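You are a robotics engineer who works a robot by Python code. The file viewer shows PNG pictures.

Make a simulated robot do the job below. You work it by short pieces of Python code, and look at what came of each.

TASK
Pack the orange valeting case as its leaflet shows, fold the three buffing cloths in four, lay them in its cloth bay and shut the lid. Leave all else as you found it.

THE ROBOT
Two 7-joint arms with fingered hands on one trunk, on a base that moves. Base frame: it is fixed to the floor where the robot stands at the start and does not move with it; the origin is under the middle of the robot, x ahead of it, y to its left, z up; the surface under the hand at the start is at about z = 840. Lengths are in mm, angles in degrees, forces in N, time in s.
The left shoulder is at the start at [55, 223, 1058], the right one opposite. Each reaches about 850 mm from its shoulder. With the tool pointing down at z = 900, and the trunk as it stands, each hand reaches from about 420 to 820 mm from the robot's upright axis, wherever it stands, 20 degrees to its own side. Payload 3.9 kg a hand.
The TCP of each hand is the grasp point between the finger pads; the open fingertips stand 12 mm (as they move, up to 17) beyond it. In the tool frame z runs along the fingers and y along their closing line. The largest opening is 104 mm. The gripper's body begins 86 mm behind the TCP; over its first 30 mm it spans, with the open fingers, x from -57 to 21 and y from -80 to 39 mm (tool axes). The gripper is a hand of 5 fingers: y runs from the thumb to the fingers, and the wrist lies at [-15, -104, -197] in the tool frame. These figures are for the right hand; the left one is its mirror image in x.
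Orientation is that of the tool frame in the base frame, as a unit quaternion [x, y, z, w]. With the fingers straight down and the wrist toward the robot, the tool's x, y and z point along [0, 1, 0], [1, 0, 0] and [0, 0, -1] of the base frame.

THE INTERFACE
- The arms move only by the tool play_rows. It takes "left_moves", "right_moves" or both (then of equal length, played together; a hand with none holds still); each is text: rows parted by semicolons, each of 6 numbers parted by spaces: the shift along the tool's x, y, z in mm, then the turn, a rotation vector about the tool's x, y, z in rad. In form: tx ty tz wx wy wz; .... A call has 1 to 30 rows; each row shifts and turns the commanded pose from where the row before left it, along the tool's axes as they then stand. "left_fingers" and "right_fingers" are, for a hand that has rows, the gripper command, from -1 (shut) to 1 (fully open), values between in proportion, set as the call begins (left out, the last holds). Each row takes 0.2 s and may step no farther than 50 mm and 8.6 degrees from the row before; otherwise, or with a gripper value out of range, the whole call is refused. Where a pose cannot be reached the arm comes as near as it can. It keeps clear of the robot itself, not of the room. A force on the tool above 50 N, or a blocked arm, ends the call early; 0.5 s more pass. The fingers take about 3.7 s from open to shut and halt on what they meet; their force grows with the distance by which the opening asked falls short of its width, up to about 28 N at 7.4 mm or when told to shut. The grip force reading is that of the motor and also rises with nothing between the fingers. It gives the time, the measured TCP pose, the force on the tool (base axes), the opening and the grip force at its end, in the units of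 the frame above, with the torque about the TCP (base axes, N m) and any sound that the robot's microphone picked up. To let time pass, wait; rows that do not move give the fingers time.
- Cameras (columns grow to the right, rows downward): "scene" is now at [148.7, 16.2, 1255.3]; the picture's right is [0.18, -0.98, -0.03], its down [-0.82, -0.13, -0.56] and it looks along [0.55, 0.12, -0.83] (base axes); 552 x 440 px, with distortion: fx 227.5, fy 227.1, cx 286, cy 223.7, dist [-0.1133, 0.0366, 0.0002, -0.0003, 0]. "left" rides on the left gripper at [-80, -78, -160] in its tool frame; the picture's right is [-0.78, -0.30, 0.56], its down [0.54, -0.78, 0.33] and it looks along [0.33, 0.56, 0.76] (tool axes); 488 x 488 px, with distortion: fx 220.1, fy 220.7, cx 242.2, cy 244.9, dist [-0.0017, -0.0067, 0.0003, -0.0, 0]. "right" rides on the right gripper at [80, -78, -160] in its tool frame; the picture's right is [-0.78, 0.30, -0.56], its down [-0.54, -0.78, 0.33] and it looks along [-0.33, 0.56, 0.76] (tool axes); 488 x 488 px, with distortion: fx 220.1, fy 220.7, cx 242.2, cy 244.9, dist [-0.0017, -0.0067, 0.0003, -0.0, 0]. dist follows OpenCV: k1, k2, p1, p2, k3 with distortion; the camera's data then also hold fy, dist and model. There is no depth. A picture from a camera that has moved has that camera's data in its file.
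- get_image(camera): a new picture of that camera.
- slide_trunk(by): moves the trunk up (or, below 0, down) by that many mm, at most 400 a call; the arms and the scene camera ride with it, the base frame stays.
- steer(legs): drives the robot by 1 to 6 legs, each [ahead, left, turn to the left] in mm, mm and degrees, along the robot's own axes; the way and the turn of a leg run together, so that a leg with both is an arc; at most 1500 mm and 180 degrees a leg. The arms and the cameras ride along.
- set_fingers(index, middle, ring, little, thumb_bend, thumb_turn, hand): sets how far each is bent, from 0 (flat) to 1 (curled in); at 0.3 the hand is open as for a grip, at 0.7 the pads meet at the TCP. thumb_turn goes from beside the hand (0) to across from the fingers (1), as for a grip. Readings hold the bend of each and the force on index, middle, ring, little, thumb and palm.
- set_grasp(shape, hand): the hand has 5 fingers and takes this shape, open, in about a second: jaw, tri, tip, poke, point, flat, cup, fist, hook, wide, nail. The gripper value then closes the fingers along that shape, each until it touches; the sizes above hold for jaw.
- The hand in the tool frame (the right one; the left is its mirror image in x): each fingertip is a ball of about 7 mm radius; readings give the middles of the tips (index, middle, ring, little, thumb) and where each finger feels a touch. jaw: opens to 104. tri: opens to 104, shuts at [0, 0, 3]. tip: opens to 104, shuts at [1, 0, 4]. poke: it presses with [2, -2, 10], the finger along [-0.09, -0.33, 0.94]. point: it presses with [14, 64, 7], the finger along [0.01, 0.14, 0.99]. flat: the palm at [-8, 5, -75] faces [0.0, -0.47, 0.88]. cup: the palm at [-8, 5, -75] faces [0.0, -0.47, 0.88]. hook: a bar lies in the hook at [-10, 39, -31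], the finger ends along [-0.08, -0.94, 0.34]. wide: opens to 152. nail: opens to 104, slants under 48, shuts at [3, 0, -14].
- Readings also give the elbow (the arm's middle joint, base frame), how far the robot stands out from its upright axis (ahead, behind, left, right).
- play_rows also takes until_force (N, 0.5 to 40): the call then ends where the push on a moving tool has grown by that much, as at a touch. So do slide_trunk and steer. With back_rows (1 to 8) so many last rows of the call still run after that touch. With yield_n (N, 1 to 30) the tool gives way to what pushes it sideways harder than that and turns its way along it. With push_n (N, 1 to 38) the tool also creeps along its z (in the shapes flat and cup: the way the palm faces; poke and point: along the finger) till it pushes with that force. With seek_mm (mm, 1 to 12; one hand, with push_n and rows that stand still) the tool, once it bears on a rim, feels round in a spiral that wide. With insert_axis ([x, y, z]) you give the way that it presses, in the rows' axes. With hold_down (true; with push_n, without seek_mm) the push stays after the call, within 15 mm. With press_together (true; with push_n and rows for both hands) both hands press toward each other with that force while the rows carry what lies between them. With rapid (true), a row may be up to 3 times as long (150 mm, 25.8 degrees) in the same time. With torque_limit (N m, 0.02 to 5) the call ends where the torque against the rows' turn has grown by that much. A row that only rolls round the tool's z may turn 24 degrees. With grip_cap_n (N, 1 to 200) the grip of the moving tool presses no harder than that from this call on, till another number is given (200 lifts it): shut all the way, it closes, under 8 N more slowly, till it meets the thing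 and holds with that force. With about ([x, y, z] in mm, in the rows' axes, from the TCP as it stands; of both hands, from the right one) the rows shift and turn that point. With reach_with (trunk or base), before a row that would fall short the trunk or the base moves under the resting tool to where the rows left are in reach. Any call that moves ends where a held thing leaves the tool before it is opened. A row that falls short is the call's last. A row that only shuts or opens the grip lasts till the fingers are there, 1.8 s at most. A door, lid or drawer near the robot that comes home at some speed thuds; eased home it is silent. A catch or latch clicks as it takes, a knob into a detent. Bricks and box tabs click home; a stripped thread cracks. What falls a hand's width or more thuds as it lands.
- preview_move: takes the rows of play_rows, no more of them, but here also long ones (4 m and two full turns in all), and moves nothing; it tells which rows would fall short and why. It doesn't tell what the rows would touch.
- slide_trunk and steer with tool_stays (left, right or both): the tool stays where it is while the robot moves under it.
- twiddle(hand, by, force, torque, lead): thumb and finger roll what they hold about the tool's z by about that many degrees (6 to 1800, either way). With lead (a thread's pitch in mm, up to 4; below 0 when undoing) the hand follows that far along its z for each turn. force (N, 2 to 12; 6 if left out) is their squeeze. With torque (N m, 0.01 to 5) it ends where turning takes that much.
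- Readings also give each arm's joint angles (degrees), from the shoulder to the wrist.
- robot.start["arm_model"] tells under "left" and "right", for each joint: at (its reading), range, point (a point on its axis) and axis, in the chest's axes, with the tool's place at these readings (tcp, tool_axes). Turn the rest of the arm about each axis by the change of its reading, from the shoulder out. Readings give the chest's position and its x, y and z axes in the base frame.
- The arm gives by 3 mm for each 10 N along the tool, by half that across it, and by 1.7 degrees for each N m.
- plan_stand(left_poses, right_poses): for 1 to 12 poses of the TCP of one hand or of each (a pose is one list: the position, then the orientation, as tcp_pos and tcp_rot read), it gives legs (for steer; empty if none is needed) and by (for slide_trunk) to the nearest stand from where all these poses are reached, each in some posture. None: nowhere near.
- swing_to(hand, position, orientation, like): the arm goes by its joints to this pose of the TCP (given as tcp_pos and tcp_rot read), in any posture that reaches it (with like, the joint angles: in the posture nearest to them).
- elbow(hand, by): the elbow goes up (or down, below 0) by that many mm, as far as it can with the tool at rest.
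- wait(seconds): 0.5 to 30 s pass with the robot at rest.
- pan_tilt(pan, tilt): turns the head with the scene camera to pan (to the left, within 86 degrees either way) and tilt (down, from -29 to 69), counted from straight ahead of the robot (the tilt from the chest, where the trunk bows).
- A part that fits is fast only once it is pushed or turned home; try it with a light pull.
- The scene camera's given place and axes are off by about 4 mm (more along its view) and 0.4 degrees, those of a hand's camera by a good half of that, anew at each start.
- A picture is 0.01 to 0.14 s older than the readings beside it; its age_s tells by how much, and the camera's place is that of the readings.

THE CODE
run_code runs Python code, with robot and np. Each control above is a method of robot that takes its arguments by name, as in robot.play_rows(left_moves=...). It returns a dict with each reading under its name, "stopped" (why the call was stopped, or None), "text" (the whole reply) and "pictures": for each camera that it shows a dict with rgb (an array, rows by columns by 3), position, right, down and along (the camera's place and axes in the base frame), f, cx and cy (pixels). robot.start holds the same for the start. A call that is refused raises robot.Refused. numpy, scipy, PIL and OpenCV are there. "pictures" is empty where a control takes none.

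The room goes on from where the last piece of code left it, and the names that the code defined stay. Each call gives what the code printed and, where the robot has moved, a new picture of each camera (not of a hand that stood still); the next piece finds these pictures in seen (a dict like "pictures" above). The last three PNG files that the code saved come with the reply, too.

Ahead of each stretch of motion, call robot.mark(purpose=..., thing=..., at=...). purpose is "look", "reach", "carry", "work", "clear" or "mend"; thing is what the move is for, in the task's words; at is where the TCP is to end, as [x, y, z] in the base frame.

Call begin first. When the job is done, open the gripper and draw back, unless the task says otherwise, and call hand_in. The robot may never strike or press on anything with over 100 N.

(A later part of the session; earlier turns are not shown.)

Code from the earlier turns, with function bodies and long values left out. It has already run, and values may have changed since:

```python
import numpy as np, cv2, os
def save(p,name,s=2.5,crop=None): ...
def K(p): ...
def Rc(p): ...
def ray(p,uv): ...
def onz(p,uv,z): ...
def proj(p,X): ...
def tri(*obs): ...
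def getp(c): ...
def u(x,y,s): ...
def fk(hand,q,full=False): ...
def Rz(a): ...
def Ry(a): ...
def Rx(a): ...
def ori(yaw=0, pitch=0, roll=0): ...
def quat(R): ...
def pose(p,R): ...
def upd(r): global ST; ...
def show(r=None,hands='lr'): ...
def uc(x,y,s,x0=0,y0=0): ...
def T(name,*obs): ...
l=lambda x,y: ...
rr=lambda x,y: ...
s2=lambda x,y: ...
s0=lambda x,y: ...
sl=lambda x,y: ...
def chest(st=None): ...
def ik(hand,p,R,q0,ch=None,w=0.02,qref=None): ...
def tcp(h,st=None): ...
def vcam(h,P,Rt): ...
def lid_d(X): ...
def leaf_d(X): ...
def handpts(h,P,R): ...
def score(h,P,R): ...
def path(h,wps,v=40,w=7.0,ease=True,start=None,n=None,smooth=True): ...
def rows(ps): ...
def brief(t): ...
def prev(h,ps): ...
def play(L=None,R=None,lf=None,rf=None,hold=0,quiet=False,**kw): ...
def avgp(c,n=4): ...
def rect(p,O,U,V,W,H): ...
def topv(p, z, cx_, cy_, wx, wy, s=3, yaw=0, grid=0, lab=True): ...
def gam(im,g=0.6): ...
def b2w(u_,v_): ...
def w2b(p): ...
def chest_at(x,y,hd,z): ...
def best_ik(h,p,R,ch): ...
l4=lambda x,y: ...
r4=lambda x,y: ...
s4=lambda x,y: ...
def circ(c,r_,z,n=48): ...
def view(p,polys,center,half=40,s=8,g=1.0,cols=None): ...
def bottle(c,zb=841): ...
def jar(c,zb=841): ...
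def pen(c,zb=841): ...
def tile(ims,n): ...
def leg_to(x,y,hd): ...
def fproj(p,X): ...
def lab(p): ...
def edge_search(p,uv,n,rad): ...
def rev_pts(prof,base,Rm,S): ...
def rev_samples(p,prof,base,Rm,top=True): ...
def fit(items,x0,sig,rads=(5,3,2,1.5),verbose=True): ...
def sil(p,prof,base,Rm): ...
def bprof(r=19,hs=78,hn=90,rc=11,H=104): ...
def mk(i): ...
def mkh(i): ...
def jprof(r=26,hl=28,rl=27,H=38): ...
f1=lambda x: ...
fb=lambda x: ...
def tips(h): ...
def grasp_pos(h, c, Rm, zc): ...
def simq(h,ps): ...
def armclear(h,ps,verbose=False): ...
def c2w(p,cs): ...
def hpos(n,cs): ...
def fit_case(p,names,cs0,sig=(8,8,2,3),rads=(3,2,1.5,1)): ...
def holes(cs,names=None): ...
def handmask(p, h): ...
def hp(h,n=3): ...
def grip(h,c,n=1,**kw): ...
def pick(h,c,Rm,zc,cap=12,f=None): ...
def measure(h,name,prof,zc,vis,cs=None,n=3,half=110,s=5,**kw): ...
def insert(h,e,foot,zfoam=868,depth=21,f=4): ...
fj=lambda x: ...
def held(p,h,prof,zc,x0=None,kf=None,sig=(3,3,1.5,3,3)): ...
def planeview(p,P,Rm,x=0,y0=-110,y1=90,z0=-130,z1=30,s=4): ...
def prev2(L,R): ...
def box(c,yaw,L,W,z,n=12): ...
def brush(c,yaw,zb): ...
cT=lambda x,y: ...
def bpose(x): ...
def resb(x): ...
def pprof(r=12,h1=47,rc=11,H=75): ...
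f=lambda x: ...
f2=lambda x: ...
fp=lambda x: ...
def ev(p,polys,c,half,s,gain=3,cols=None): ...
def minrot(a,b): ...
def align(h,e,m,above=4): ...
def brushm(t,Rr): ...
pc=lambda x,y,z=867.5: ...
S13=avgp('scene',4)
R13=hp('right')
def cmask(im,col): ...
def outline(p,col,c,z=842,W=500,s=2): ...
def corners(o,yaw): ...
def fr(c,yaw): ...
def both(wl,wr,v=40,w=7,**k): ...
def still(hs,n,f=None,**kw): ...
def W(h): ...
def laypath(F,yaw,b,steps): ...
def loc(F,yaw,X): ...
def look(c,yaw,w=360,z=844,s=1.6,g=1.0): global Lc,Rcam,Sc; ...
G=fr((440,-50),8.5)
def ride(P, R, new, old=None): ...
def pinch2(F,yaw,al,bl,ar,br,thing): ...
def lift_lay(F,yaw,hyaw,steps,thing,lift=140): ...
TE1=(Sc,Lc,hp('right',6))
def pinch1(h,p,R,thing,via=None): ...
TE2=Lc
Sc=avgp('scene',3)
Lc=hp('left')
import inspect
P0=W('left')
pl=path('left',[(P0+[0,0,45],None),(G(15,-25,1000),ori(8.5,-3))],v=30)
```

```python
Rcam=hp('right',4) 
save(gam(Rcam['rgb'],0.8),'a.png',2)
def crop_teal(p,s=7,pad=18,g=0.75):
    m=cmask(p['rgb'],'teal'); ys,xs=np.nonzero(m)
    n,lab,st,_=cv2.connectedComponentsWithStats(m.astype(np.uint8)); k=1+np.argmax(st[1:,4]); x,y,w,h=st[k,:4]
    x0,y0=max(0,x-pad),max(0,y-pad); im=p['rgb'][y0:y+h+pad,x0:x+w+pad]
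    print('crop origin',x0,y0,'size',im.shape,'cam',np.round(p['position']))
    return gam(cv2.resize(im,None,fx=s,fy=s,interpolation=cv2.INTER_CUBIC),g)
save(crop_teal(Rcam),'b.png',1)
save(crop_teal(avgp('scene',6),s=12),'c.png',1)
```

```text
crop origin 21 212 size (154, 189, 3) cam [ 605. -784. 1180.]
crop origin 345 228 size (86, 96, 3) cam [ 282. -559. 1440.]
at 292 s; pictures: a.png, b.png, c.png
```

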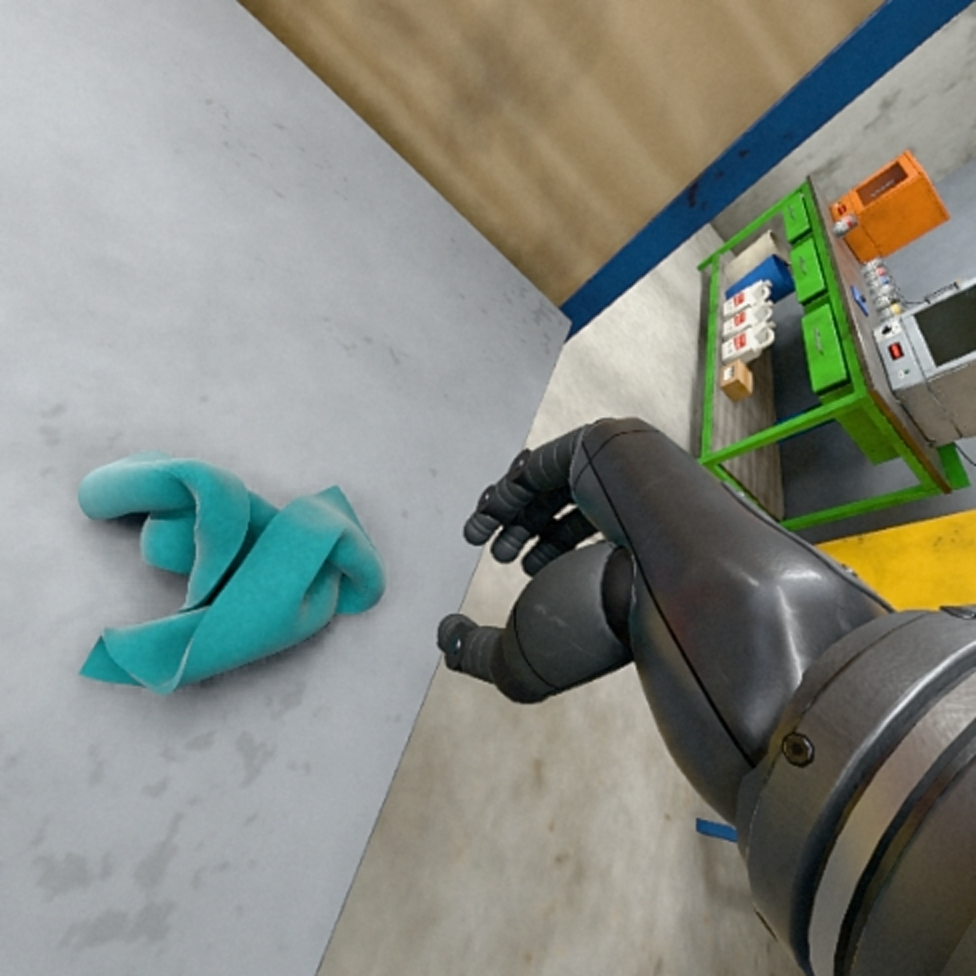

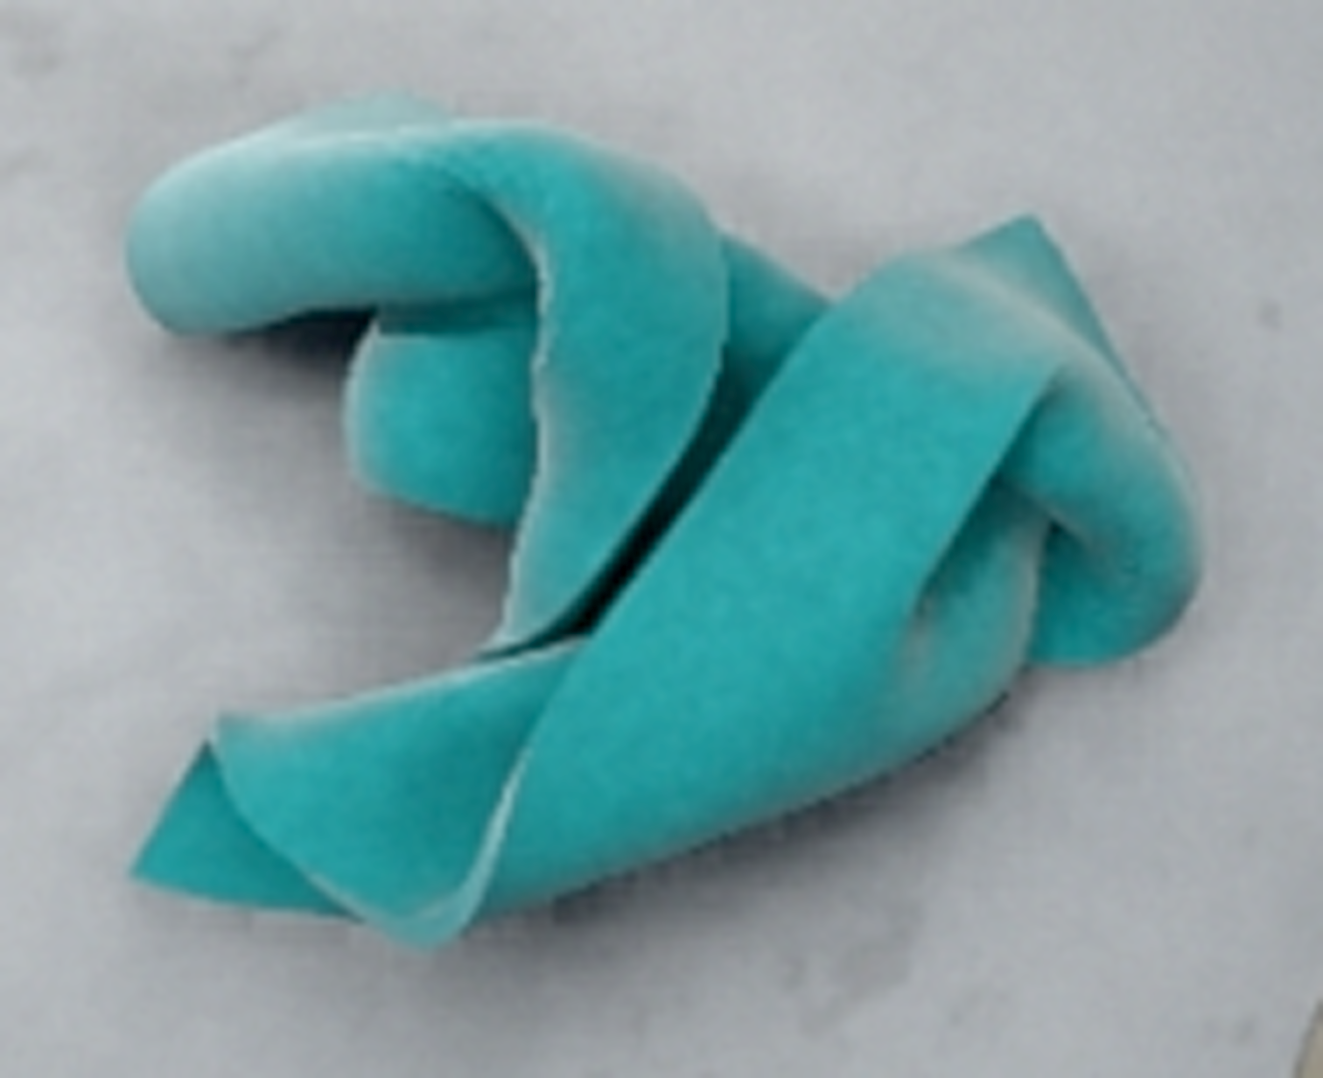

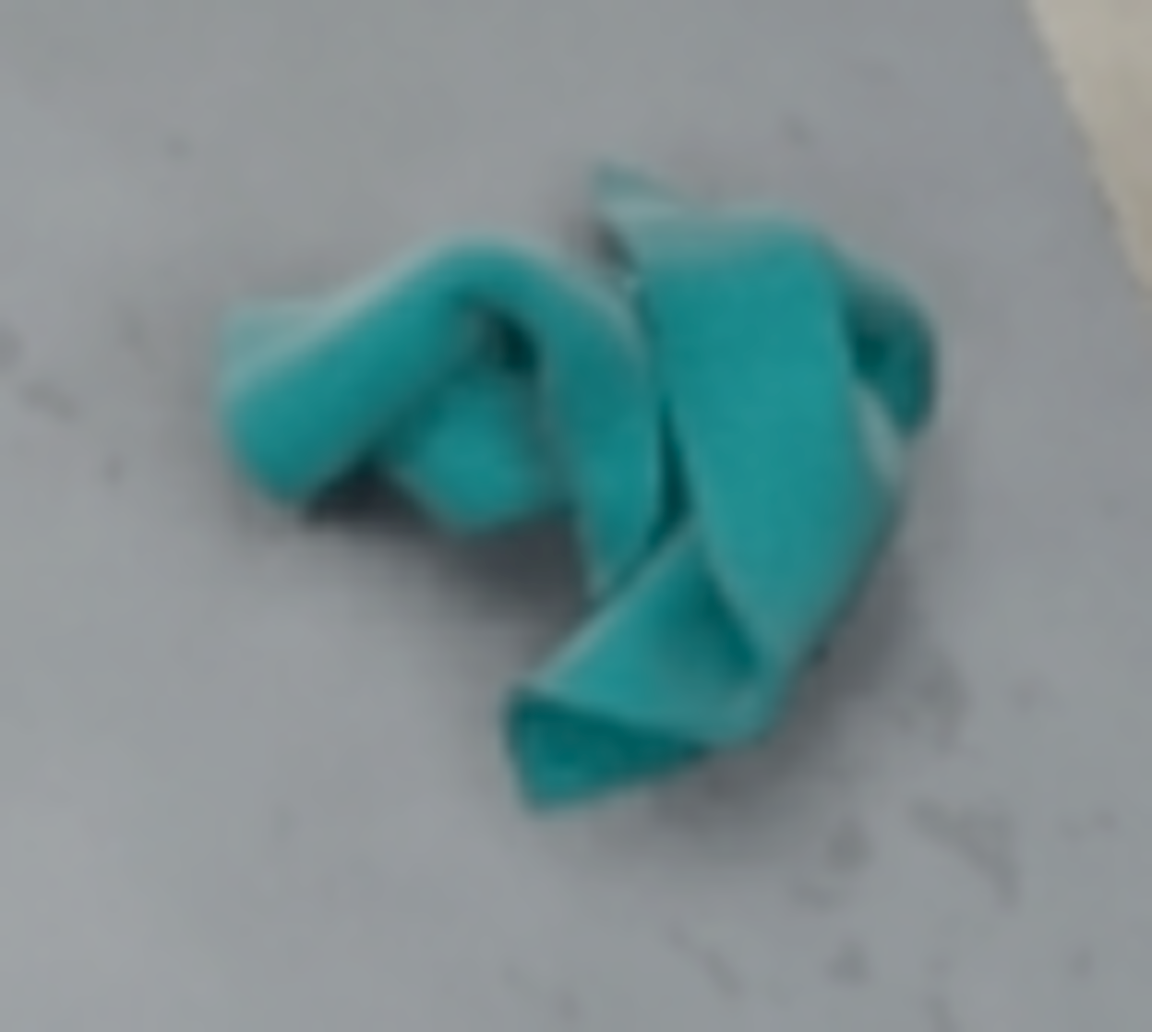

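```python
RT0=Rcam
ims=[]
for nm,p in (('TE1L',TE1[1]),('TE2',TE2),('R13',R13),('S13',S13)):
    try:
        im=crop_teal(p,s=1,pad=8,g=0.75); f=700/max(im.shape[:2]); im=cv2.resize(im,None,fx=f,fy=f,interpolation=cv2.INTER_CUBIC)
        can=np.zeros((700,700,3),np.uint8); can[:im.shape[0],:im.shape[1]]=im[:700,:700]; ims.append(can); print(nm,f)
    except Exception as e: print(nm,e)
while len(ims)<4: ims.append(np.zeros((700,700,3),np.uint8))
save(np.vstack([np.hstack(ims[:2]),np.hstack(ims[2:])]),'a.png',1)
St=avgp('scene',6)
save(gam(np.hstack([topv(p,845,650,-750,300,300,2.8,grid=20) for p in (St,RT0)]),0.8),'b.png',1)
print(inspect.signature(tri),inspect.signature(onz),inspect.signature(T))
```

```text
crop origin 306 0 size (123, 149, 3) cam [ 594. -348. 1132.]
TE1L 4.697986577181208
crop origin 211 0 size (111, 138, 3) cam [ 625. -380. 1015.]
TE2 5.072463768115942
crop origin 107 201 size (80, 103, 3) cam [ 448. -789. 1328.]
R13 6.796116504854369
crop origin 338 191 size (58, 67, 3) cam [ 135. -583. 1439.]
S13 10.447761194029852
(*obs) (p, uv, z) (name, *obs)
at 292 s; pictures: a.png, b.png
```

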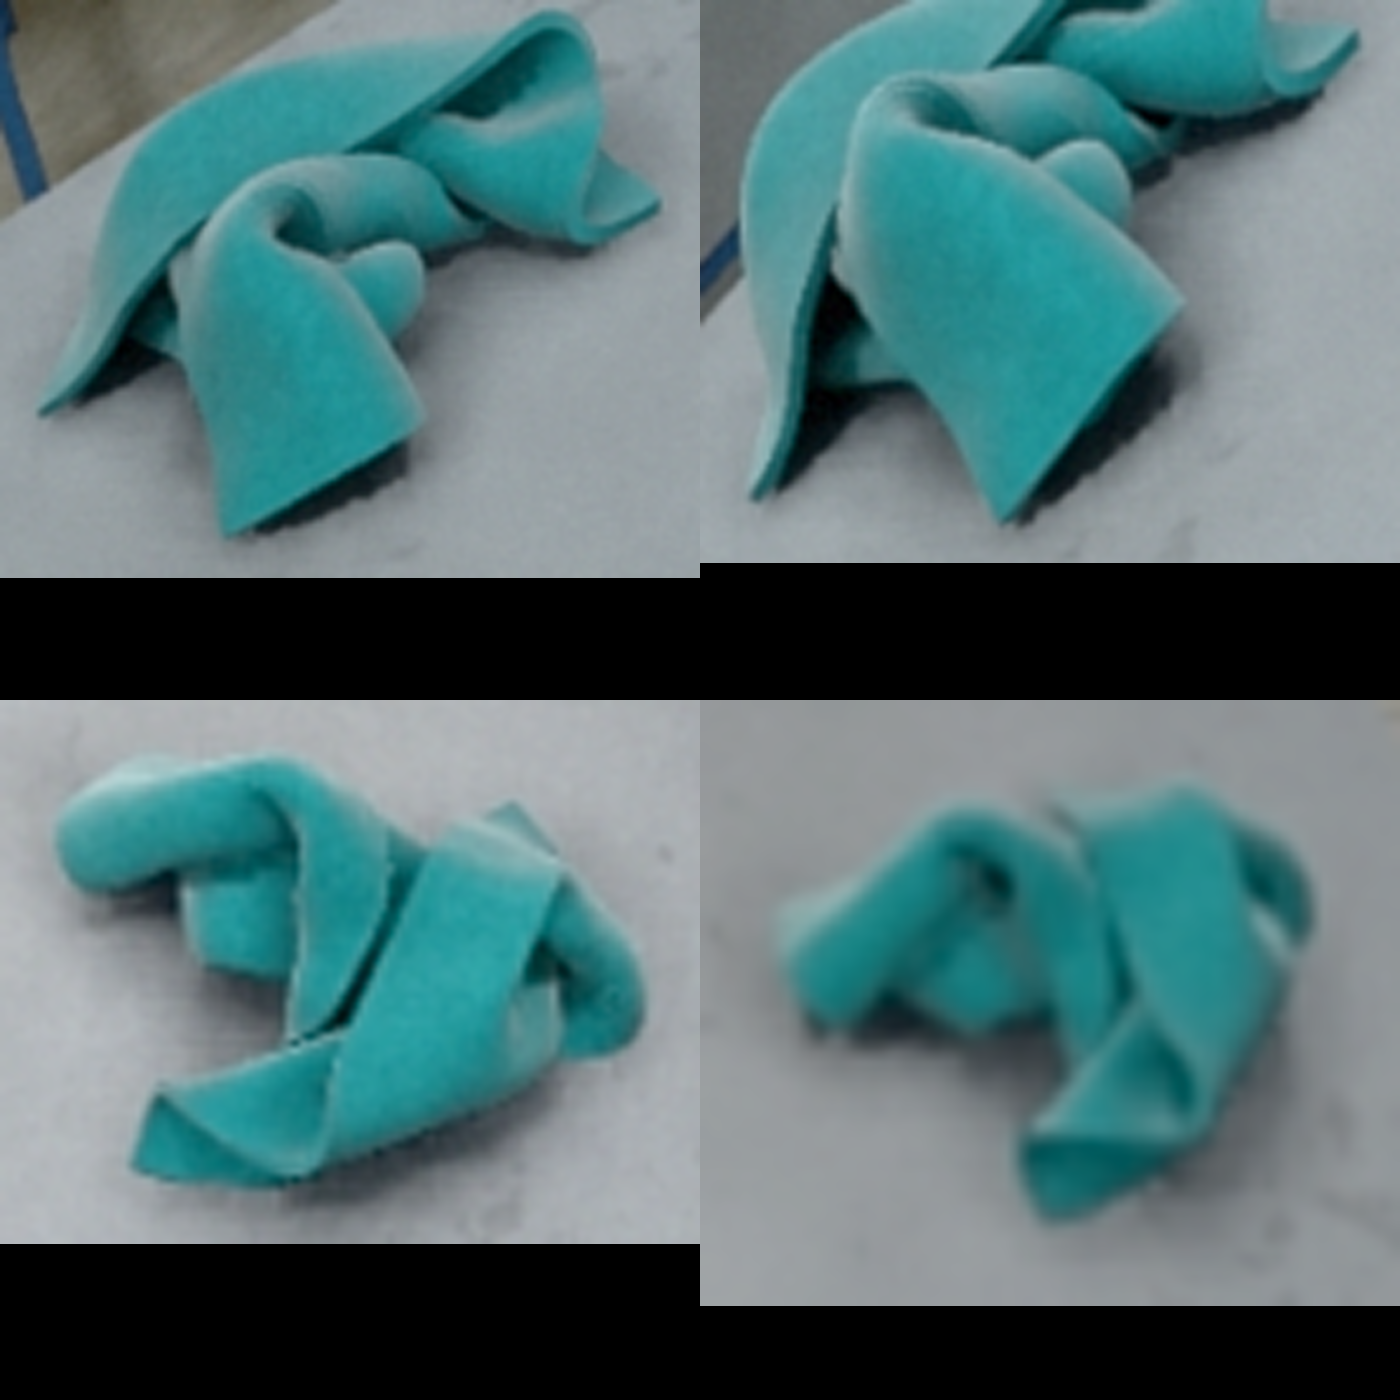

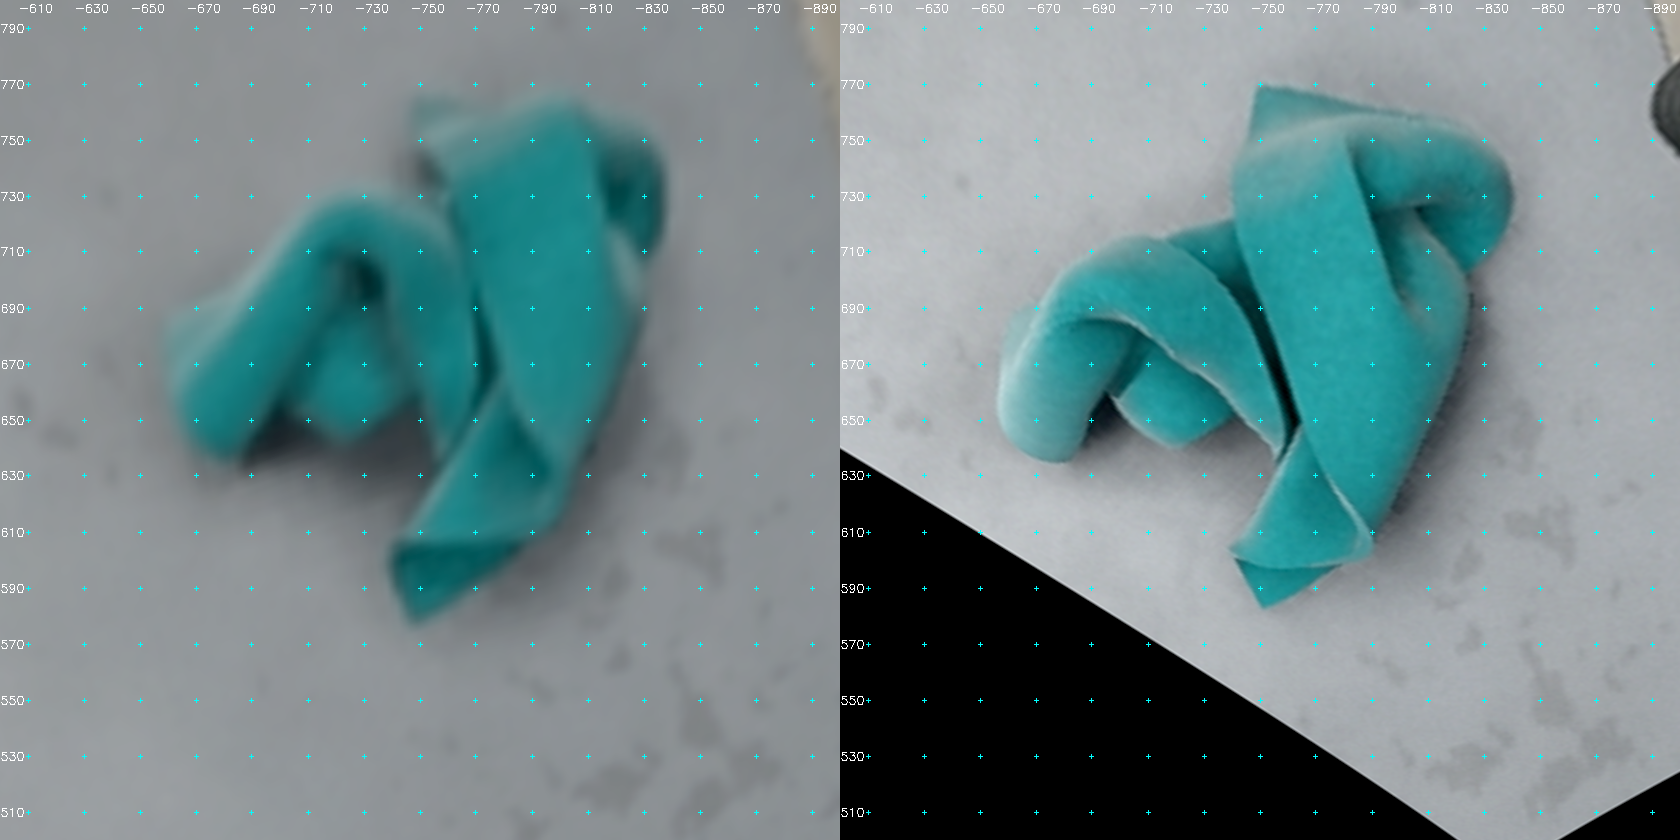

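```python
def px(o,f,q): return np.array([o[0]+(q[0]+.5)/f-.5,o[1]+(q[1]+.5)/f-.5])
# corner C2 in three views
c2=[(RT0,px((21,212),7,(1032,213))),(TE1[1],px((306,0),4.698,(42,410))),(TE2,px((211,0),5.072,(755-700,495)))]
c1=[(RT0,px((21,212),7,(132,875))),(TE1[1],px((306,0),4.698,(660,200))),(TE2,px((211,0),5.072,(1358-700,32)))]
c3=[(RT0,px((21,212),7,(385,90))),(TE1[1],px((306,0),4.698,(226,535))),(TE2,px((211,0),5.072,(1003-700,518)))]
for n_,c in (('C2',c2),('C1',c1),('C3',c3)): print(n_,tri(*c))
# edge 1 curve in RT0 and in TE1L
eR=np.array([px((21,212),7,q) for q in [(1032,213),(990,232),(950,248),(895,258),(840,300),(790,355),(720,450),(650,550),(585,640),(545,710),(515,790),(490,870),(460,930),(420,948),(360,915),(290,860),(240,800),(218,720),(205,740),(132,875)]])
eL=np.array([px((306,0),4.698,q) for q in [(42,410),(75,385),(110,345),(135,300),(160,265),(200,228),(290,180),(350,148),(440,95),(510,35),(550,14),(585,35),(600,90),(603,135),(585,190),(580,235),(605,238),(660,205)]])
def dens(e,n=400):
    s=np.r_[0,np.cumsum(np.linalg.norm(np.diff(e,axis=0),axis=1))]; t=np.linspace(0,s[-1],n); return np.c_[np.interp(t,s,e[:,0]),np.interp(t,s,e[:,1])]
dR=dens(eR)
for q in eL[:10]:
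    best=None
    o=np.array(TE1[1]['position']); X=onz(TE1[1],q,840); d=(np.array(X).ravel()-o)
    ts=np.linspace(0.7,1.02,300); Pp=o+ts[:,None]*d; uv=proj(RT0,Pp); D=np.linalg.norm(uv[:,None]-dR[None,:260],axis=2).min(1); k=D.argmin(); print(Pp[k].round(1),D[k].round(2))
```

```text
C2 (array([ 768.34111831, -749.54050243,  842.62971464]), [1.37, 0.78, 0.86])
C1 (array([ 581.30209729, -751.20646912,  842.79498309]), [1.66, 0.99, 0.74])
C3 (array([ 686.29395957, -660.03913692,  843.45949956]), [0.1, 0.35, 0.38])
[ 766.6 -748.6  843.9] 0.01
[ 751.3 -746.8  850.4] 0.18
[ 734.5 -744.   862.6] 0.05
[ 722.9 -744.2  874.8] 0.25
[ 713.1 -745.3  882.4] 0.18
[ 700.1 -748.3  887.1] 0.06
[ 674.7 -756.   885.8] 0.24
[ 658.8 -761.9  884.5] 0.23
[ 636.  -770.4  884.2] 0.12
[ 619.3 -781.5  886.4] 0.18
at 292 s; pictures: none, as the robot has not moved
```

```python
RB=fr((215.7,-587.7),20.5)
print(ori(0,0,30)[:,2].round(2))
C2=np.array([768.3,-749.5,0]); Rg=ori(36,0)
Pg=C2-24*Rg[:,1]-2*Rg[:,0]; print(Pg)
wl=[(G(20,-45,995),ori(10,-3)),(RB(450,170,1020),ori(15,0))]
wr=[(Pg+[-4,-12,975],ori(30,0)),(Pg+[0,0,915],Rg)]
pl,pr=both(wl,wr,v=40); print(len(pl),prev2(pl,pr))
print(robot.preview_move(left_moves=';'.join(rows(pl)))['text'][:900])
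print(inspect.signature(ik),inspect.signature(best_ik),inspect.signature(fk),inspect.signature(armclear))
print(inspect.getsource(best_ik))
```

```text
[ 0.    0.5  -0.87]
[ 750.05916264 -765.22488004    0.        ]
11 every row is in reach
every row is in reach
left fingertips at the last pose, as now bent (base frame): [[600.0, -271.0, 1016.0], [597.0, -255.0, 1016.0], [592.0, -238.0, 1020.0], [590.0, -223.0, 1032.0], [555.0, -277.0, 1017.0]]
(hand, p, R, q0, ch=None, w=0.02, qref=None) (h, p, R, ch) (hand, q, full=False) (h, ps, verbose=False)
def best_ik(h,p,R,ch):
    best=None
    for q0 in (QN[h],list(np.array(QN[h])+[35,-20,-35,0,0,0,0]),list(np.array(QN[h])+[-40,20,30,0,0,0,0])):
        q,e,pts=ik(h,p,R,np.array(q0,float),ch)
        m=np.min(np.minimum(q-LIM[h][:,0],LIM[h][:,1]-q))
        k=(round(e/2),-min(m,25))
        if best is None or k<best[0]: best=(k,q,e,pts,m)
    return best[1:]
at 292 s; pictures: scene
```

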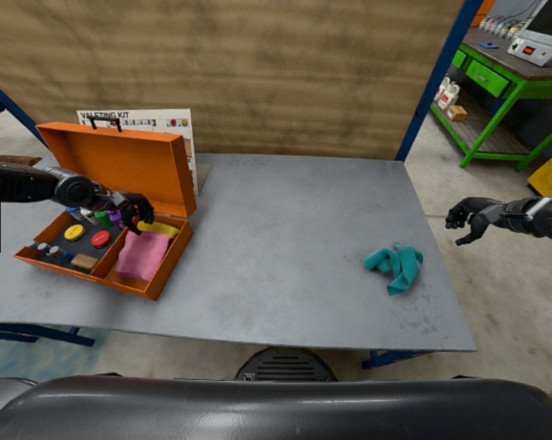

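```python
robot.mark(purpose='reach',thing='teal buffing cloth',at=(Pg+[0,0,915]).round().tolist())
r=play(L=pl,R=pr,lf=-0.1,rf=-0.3)
RT1=hp('right',3); LT1=hp('left',3)
print(tips('right').round(1))
tp=tips('right'); 
save(view(RT1,[np.c_[tp[:,:2],[845]*5],np.array([[768.3,-749.5,843]])],np.array([740,-765,860.]),half=110,s=4.5,g=0.75,cols=[(255,0,0),(255,255,0)]),'a.png',1)
save(gam(topv(RT1,850,720,-760,200,200,4,grid=20),0.8),'b.png',1)
```

```text
stopped None clock 295.5 base [215.7, -587.7, 20.5] chest [191.1, -593.8, 1237.6] trunk [-351.0, 40.0]
left [577.1, -271.1, 1019.9] [0.611, 0.792, 0.0, -0.001] F [-1.0, 0.5, -0.1] gap 45.6 grip 0.0 ff [0.0, 0.0, 0.0, 0.0, 0.0, 0.1] q [-53.2, 140.5, 41.1, 123.4, 56.8, -47.7, 91.6] el [285.0, -108.0, 1381.0]
right [751.0, -764.9, 915.3] [0.453, 0.891, -0.001, -0.002] F [-0.2, 0.1, 0.2] gap 36.7 grip 0.0 ff [0.0, 0.0, 0.0, 0.1, 0.1, 0.0] q [51.1, 78.0, -68.8, 110.4, 61.5, -41.9, 24.9] el [483.0, -1060.0, 1189.0]
  > left joints allow a turn about the tool's z of: [30.0, -40.0]
  > right joints allow a turn about the tool's z of: [150.0, -180.0]
[[ 767.3 -745.3  911.4]
 [ 778.1 -758.8  912.5]
 [ 787.8 -771.7  914.6]
 [ 797.8 -783.2  927.3]
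 [ 730.3 -780.1  912.3]]
at 295 s; pictures: scene, right, left, a.png, b.png
```

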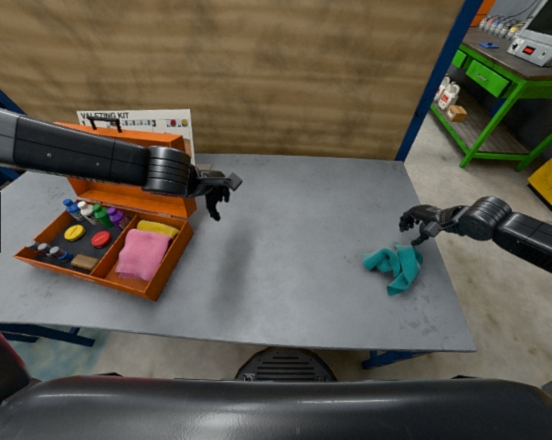

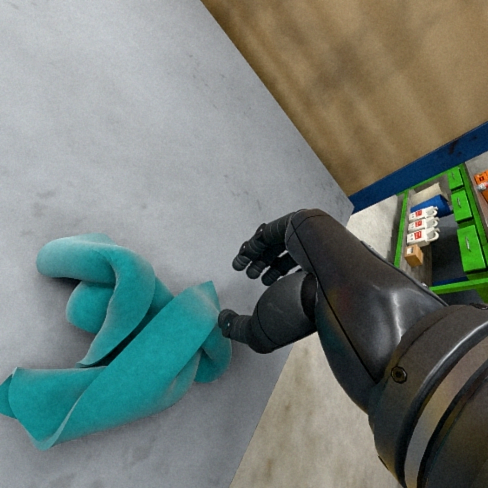

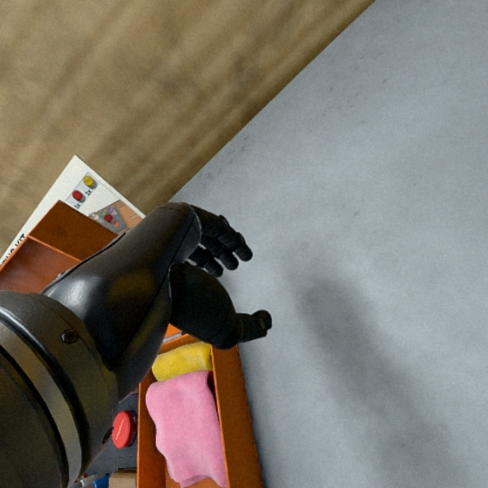

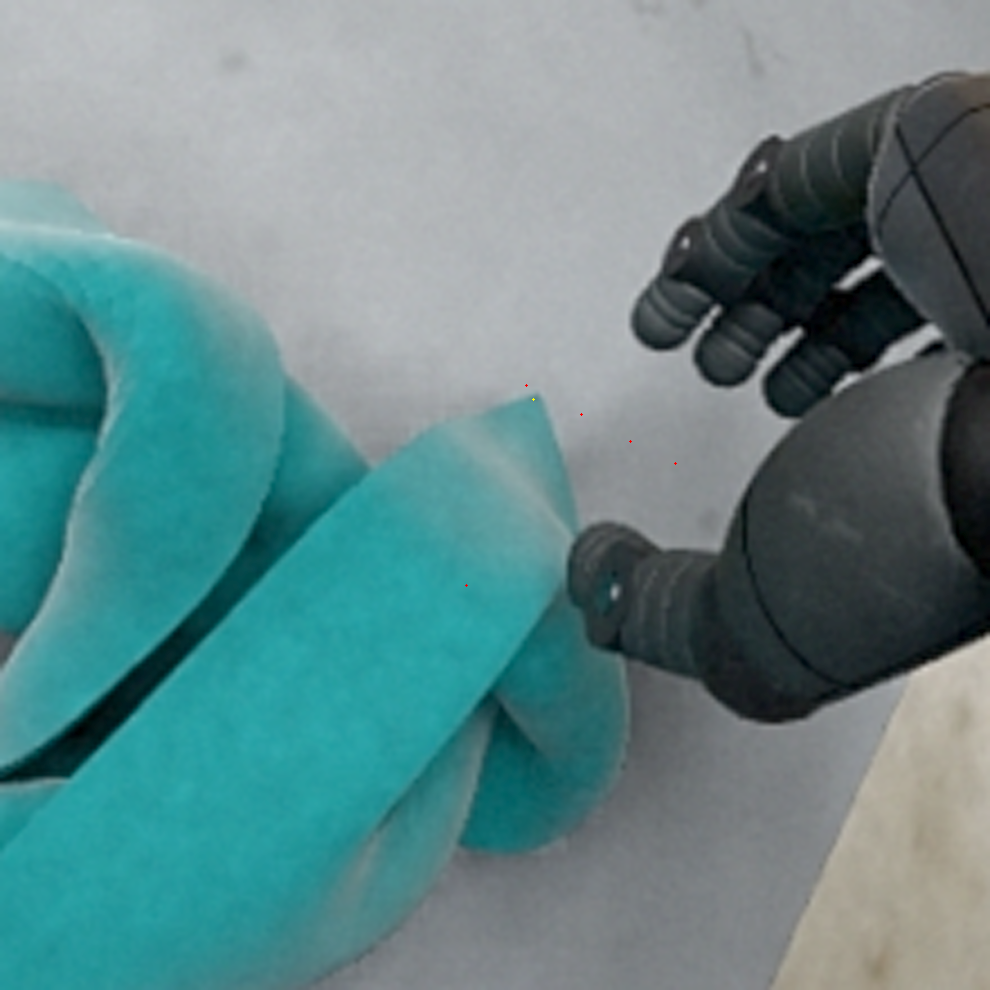

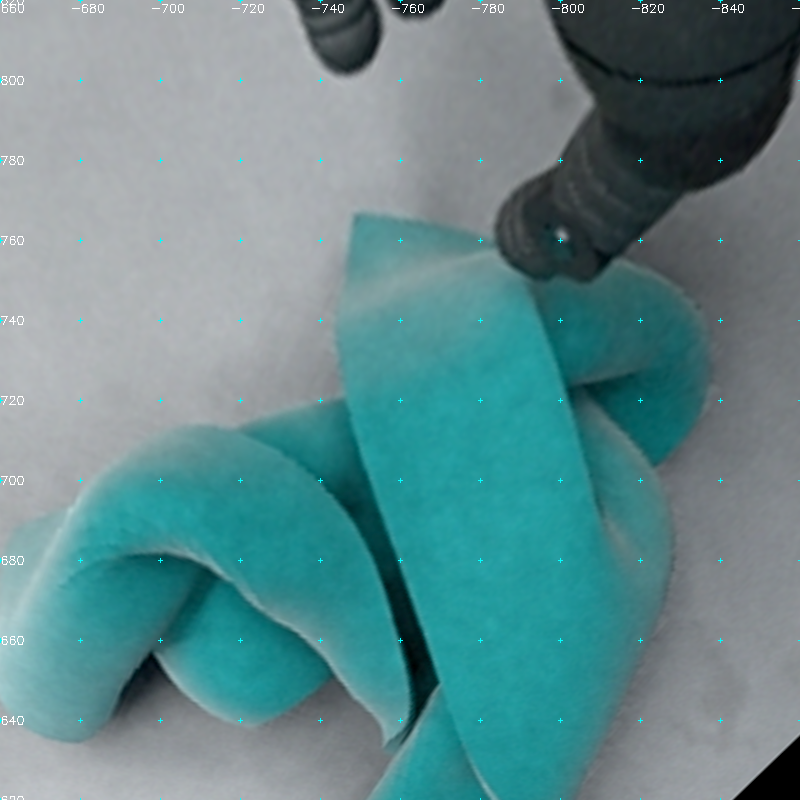

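```python
Rg=ori(18,0); Pg=np.array([749.5,-763.5,0])
pr=path('right',[(Pg+[0,0,893],Rg),(Pg+[0,0,859],Rg)],v=15,w=8)
robot.mark(purpose='reach',thing='teal buffing cloth',at=(Pg+[0,0,854]).round().tolist())
r=play(R=pr,rf=-0.38)
RT2=hp('right',3); tp=tips('right'); print(tp.round(1))
save(view(RT2,[tp],np.array([740,-765,860.]),half=110,s=4.5,g=0.75,cols=[(255,0,0),(255,255,0)]),'a.png',1)
save(gam(topv(RT2,845,730,-760,160,160,5,grid=20),0.8),'b.png',1)
```

```text
stopped None clock 297.3 base [215.7, -587.7, 20.5] chest [190.8, -593.5, 1237.7] trunk [-351.0, 40.0]
right [749.7, -762.8, 860.5] [0.588, 0.809, 0.002, 0.0] F [0.5, 0.4, 3.5] gap 30.4 grip 0.1 ff [0.0, 0.1, 0.0, 0.2, 0.1, 0.0] q [43.0, 72.4, -68.6, 110.5, 35.7, -47.6, 58.5] el [492.0, -1046.0, 1157.0]
  > right joints allow a turn about the tool's z of: [130.0, -20.0]
[[ 770.5 -750.3  856.6]
 [ 775.3 -766.5  857. ]
 [ 780.4 -780.9  861.4]
 [ 786.7 -794.7  872.3]
 [ 727.3 -769.6  856.9]]
at 297 s; pictures: scene, right, a.png, b.png
```

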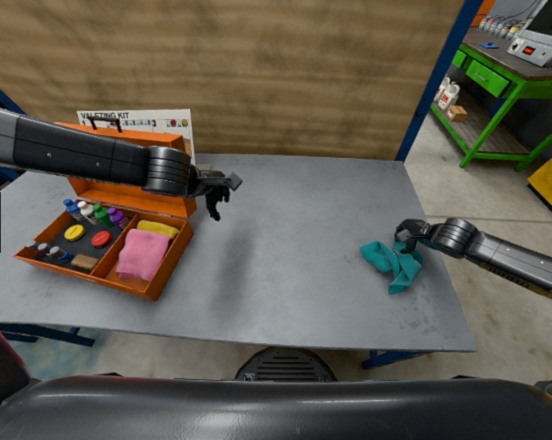

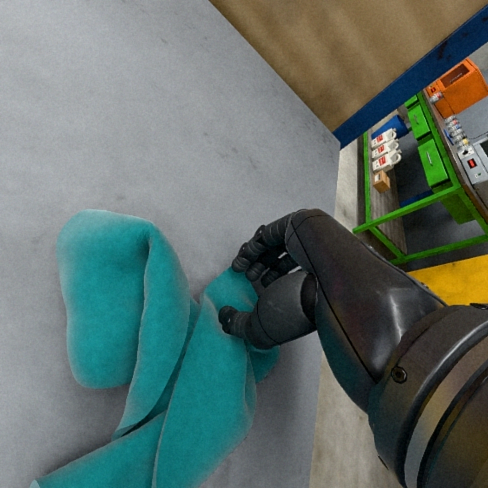

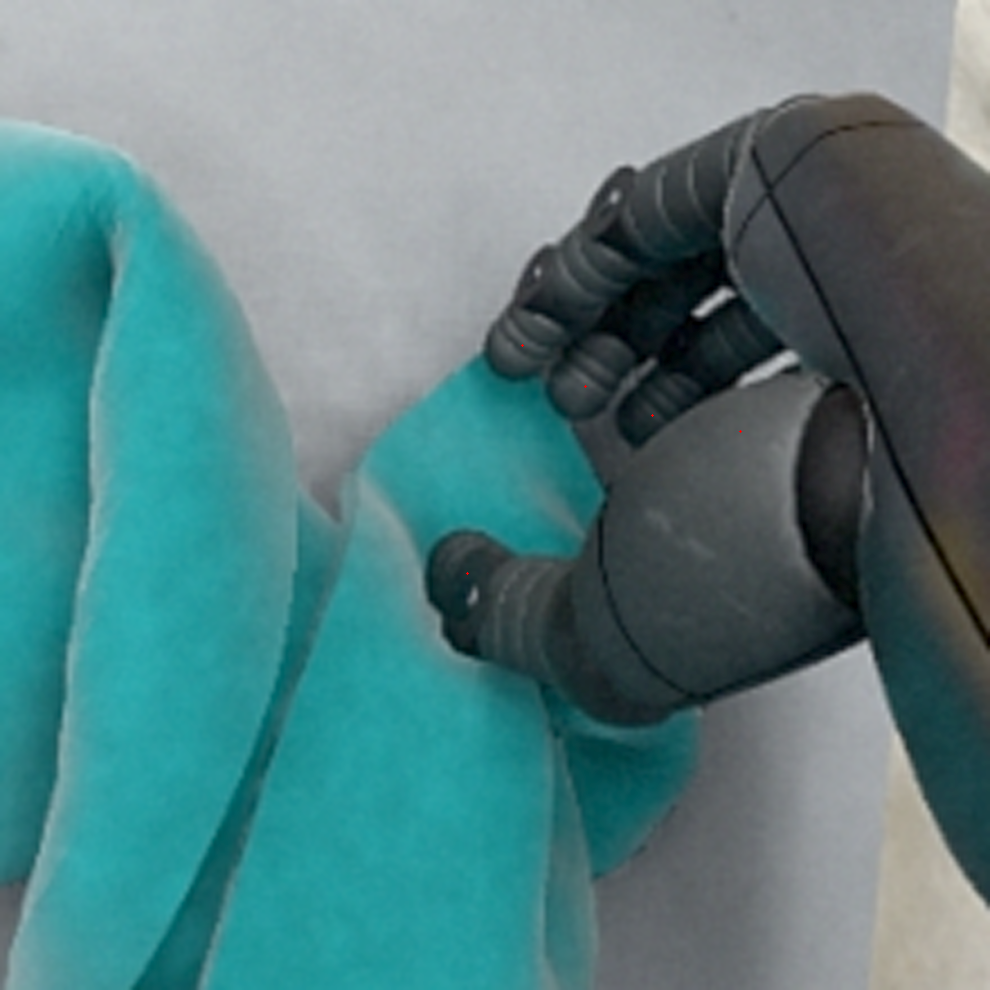

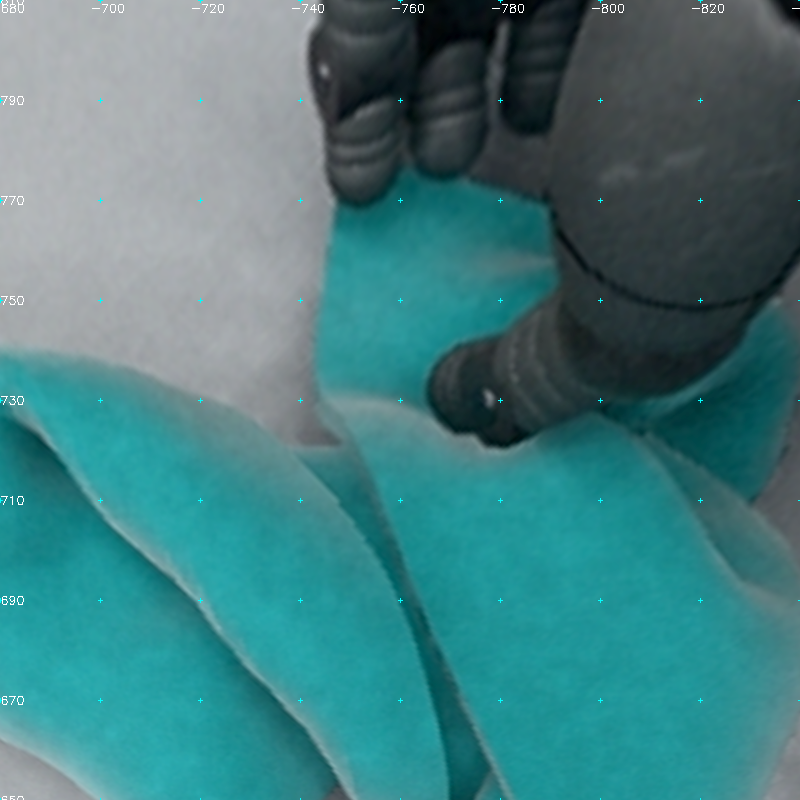

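```python
robot.mark(purpose='work',thing='teal buffing cloth',at=(Pg+[0,0,854]).round().tolist())
still(['right'],5,push_n=7); still(['right'],9,f=-1,push_n=7,grip_cap_n=20)
RT3=hp('right',3); tp=tips('right'); print(tp.round(1))
save(view(RT3,[tp],np.array([740,-765,860.]),half=110,s=4.5,g=0.75,cols=[(255,0,0),(255,255,0)]),'a.png',1)
```

```text
right [750.2, -762.5, 859.1] gap 31.3 grip 0.1 ff [0.0, 0.0, 0.0, 0.1, 0.0, 0.1] F [0.8, 1.0, 6.8] tips [5.5, 23.6, 4.0] [-11.4, 23.2, 3.5] [-0.4, -23.7, 2.9]
t 298.6  []
right [750.0, -762.6, 853.7] gap 0.0 grip 20.1 ff [0.0, 0.0, 0.0, 0.1, 0.1, 0.0] F [0.2, 0.7, 7.0] tips [6.0, 1.0, 2.6] [-11.8, -2.9, 2.2] [-0.5, -3.4, 0.1]
t 302.2  []
[[ 749.1 -756.6  851.1]
 [ 750.9 -774.7  851.5]
 [ 757.2 -788.4  853.8]
 [ 765.3 -802.9  865.6]
 [ 746.9 -764.1  853.6]]
at 302 s; pictures: scene, right, a.png
```

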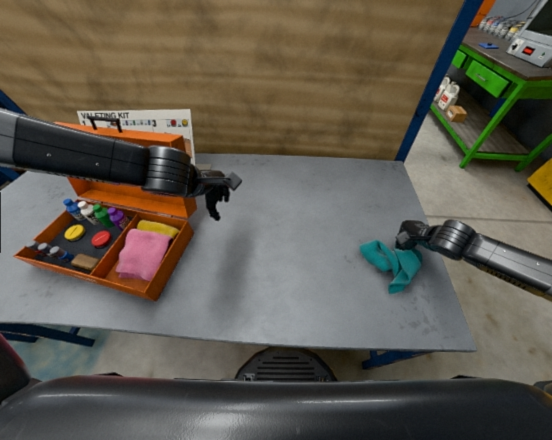

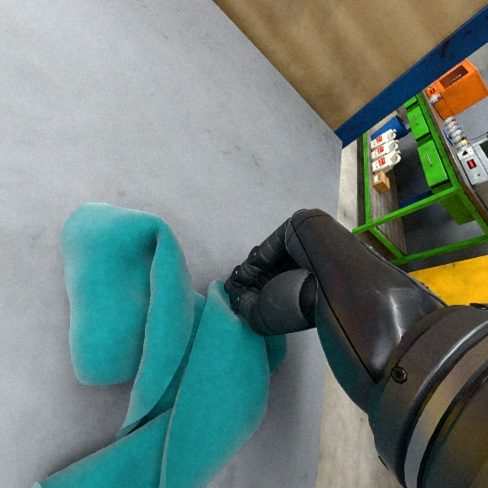

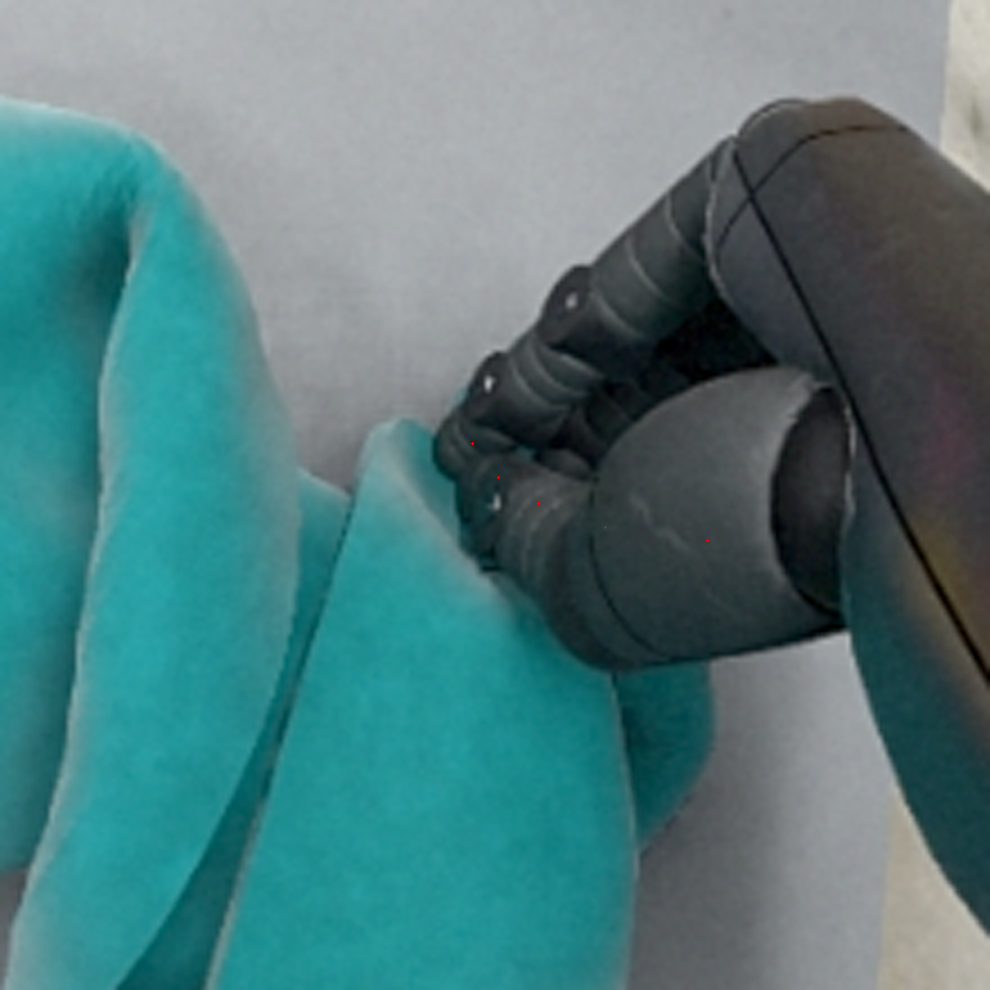

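```python
robot.mark(purpose='carry',thing='teal buffing cloth',at=(Pg+[0,0,895]).round().tolist())
pr=path('right',[(W('right')+[0,0,42],None)],v=15)
r=play(R=pr)
RT4=hp('right',3); tp=tips('right'); print(tp.round(1), r['right_fingertips'])
save(view(RT4,[tp],np.array([740,-765,875.]),half=110,s=4.5,g=0.75,cols=[(255,0,0),(255,255,0)]),'a.png',1)
```

```text
stopped stopped in row 4 (right hand): the held thing left the tool; the commanded pose is now the measured one clock 303.3 base [215.7, -587.7, 20.5] chest [191.1, -593.7, 1237.6] trunk [-352.0, 40.0]
right [749.8, -763.2, 886.6] [0.589, 0.808, 0.002, 0.0] F [-0.1, 0.3, 0.4] gap 0.0 grip 19.7 ff [0.0, 0.0, 0.0, 0.0, 0.0, 0.0] q [44.8, 74.2, -66.9, 113.2, 39.3, -50.2, 56.6] el [489.0, -1051.0, 1167.0]
  > right joints allow a turn about the tool's z of: [130.0, -200.0]
  > stopped in row 4 (right hand): the held thing left the tool; the commanded pose is now the measured one
[[ 750.3 -757.1  882.4]
 [ 751.2 -775.4  884.5]
 [ 757.  -789.1  886.7]
 [ 765.  -803.5  898.5]
 [ 748.2 -765.4  886.6]] [[5.7, 2.3, 4.2], [-12.1, -2.4, 2.1], [-26.8, -1.1, -0.2], [-43.0, 2.2, -12.0], [-1.6, -2.2, 0.0]]
at 303 s; pictures: scene, right, a.png
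```

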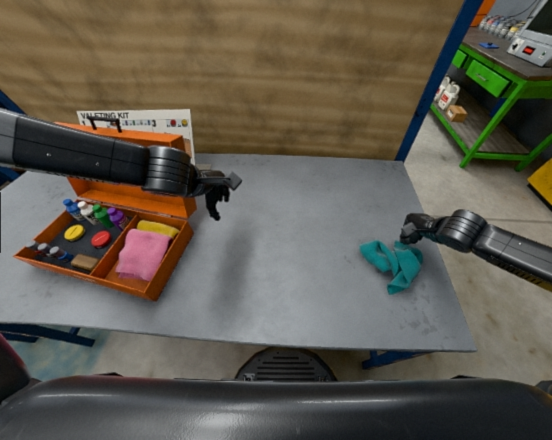

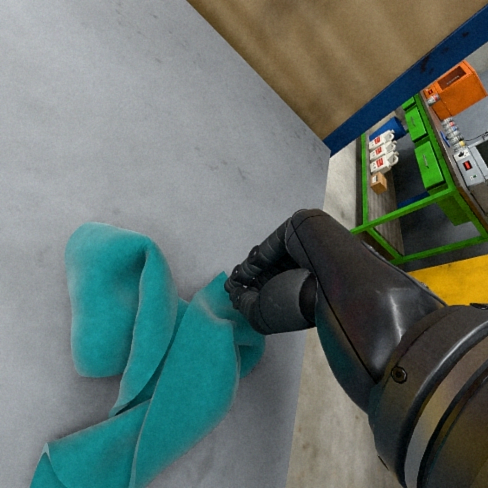

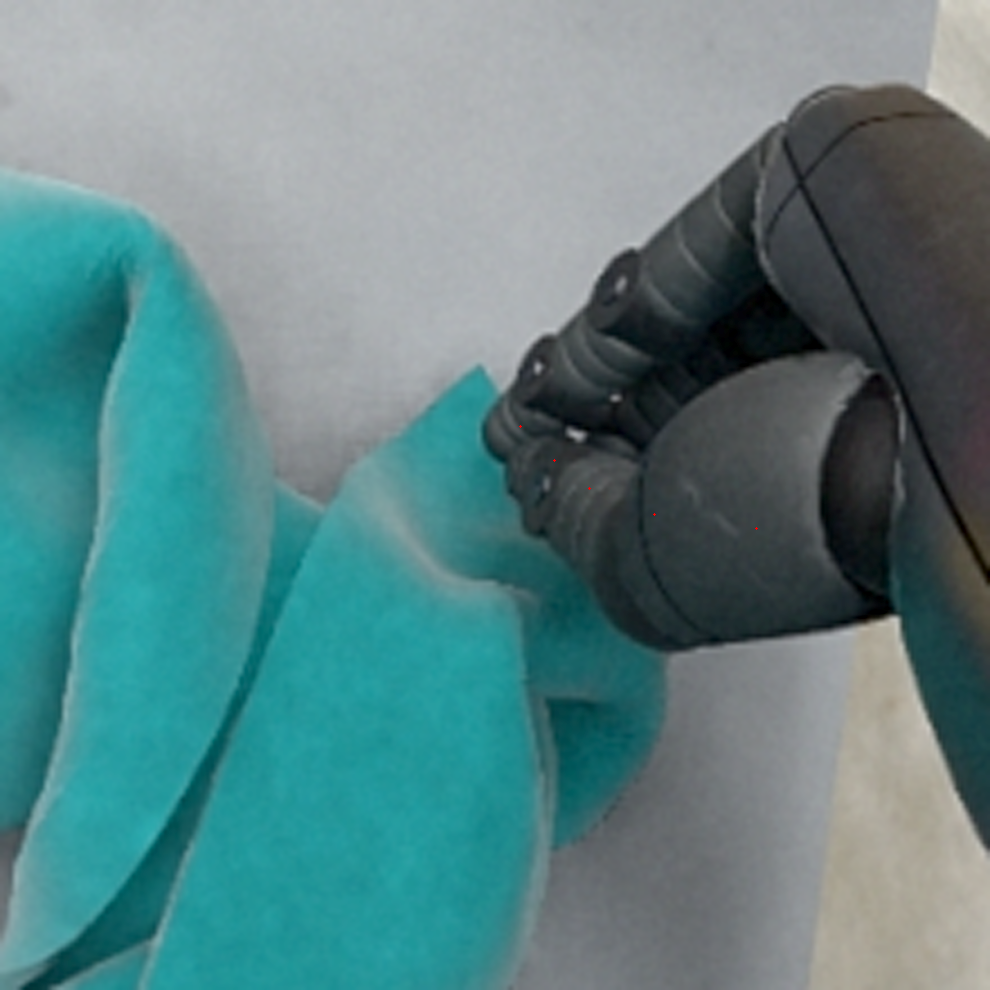

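```python
St=avgp('scene',6)
save(gam(np.hstack([topv(p,843,730,-770,160,160,5,grid=20) for p in (RT4,RT2)]),0.75),'a.png',1)
save(gam(np.hstack([topv(p,843,730,-770,160,160,5,grid=20) for p in (St,RT3)]),0.75),'b.png',1)
Lc=hp('left',4)
save(view(Lc,[],np.array([700,-760,860.]),half=70,s=7,g=0.75),'c.png',1)
```

```text
at 303 s; pictures: a.png, b.png, c.png
```

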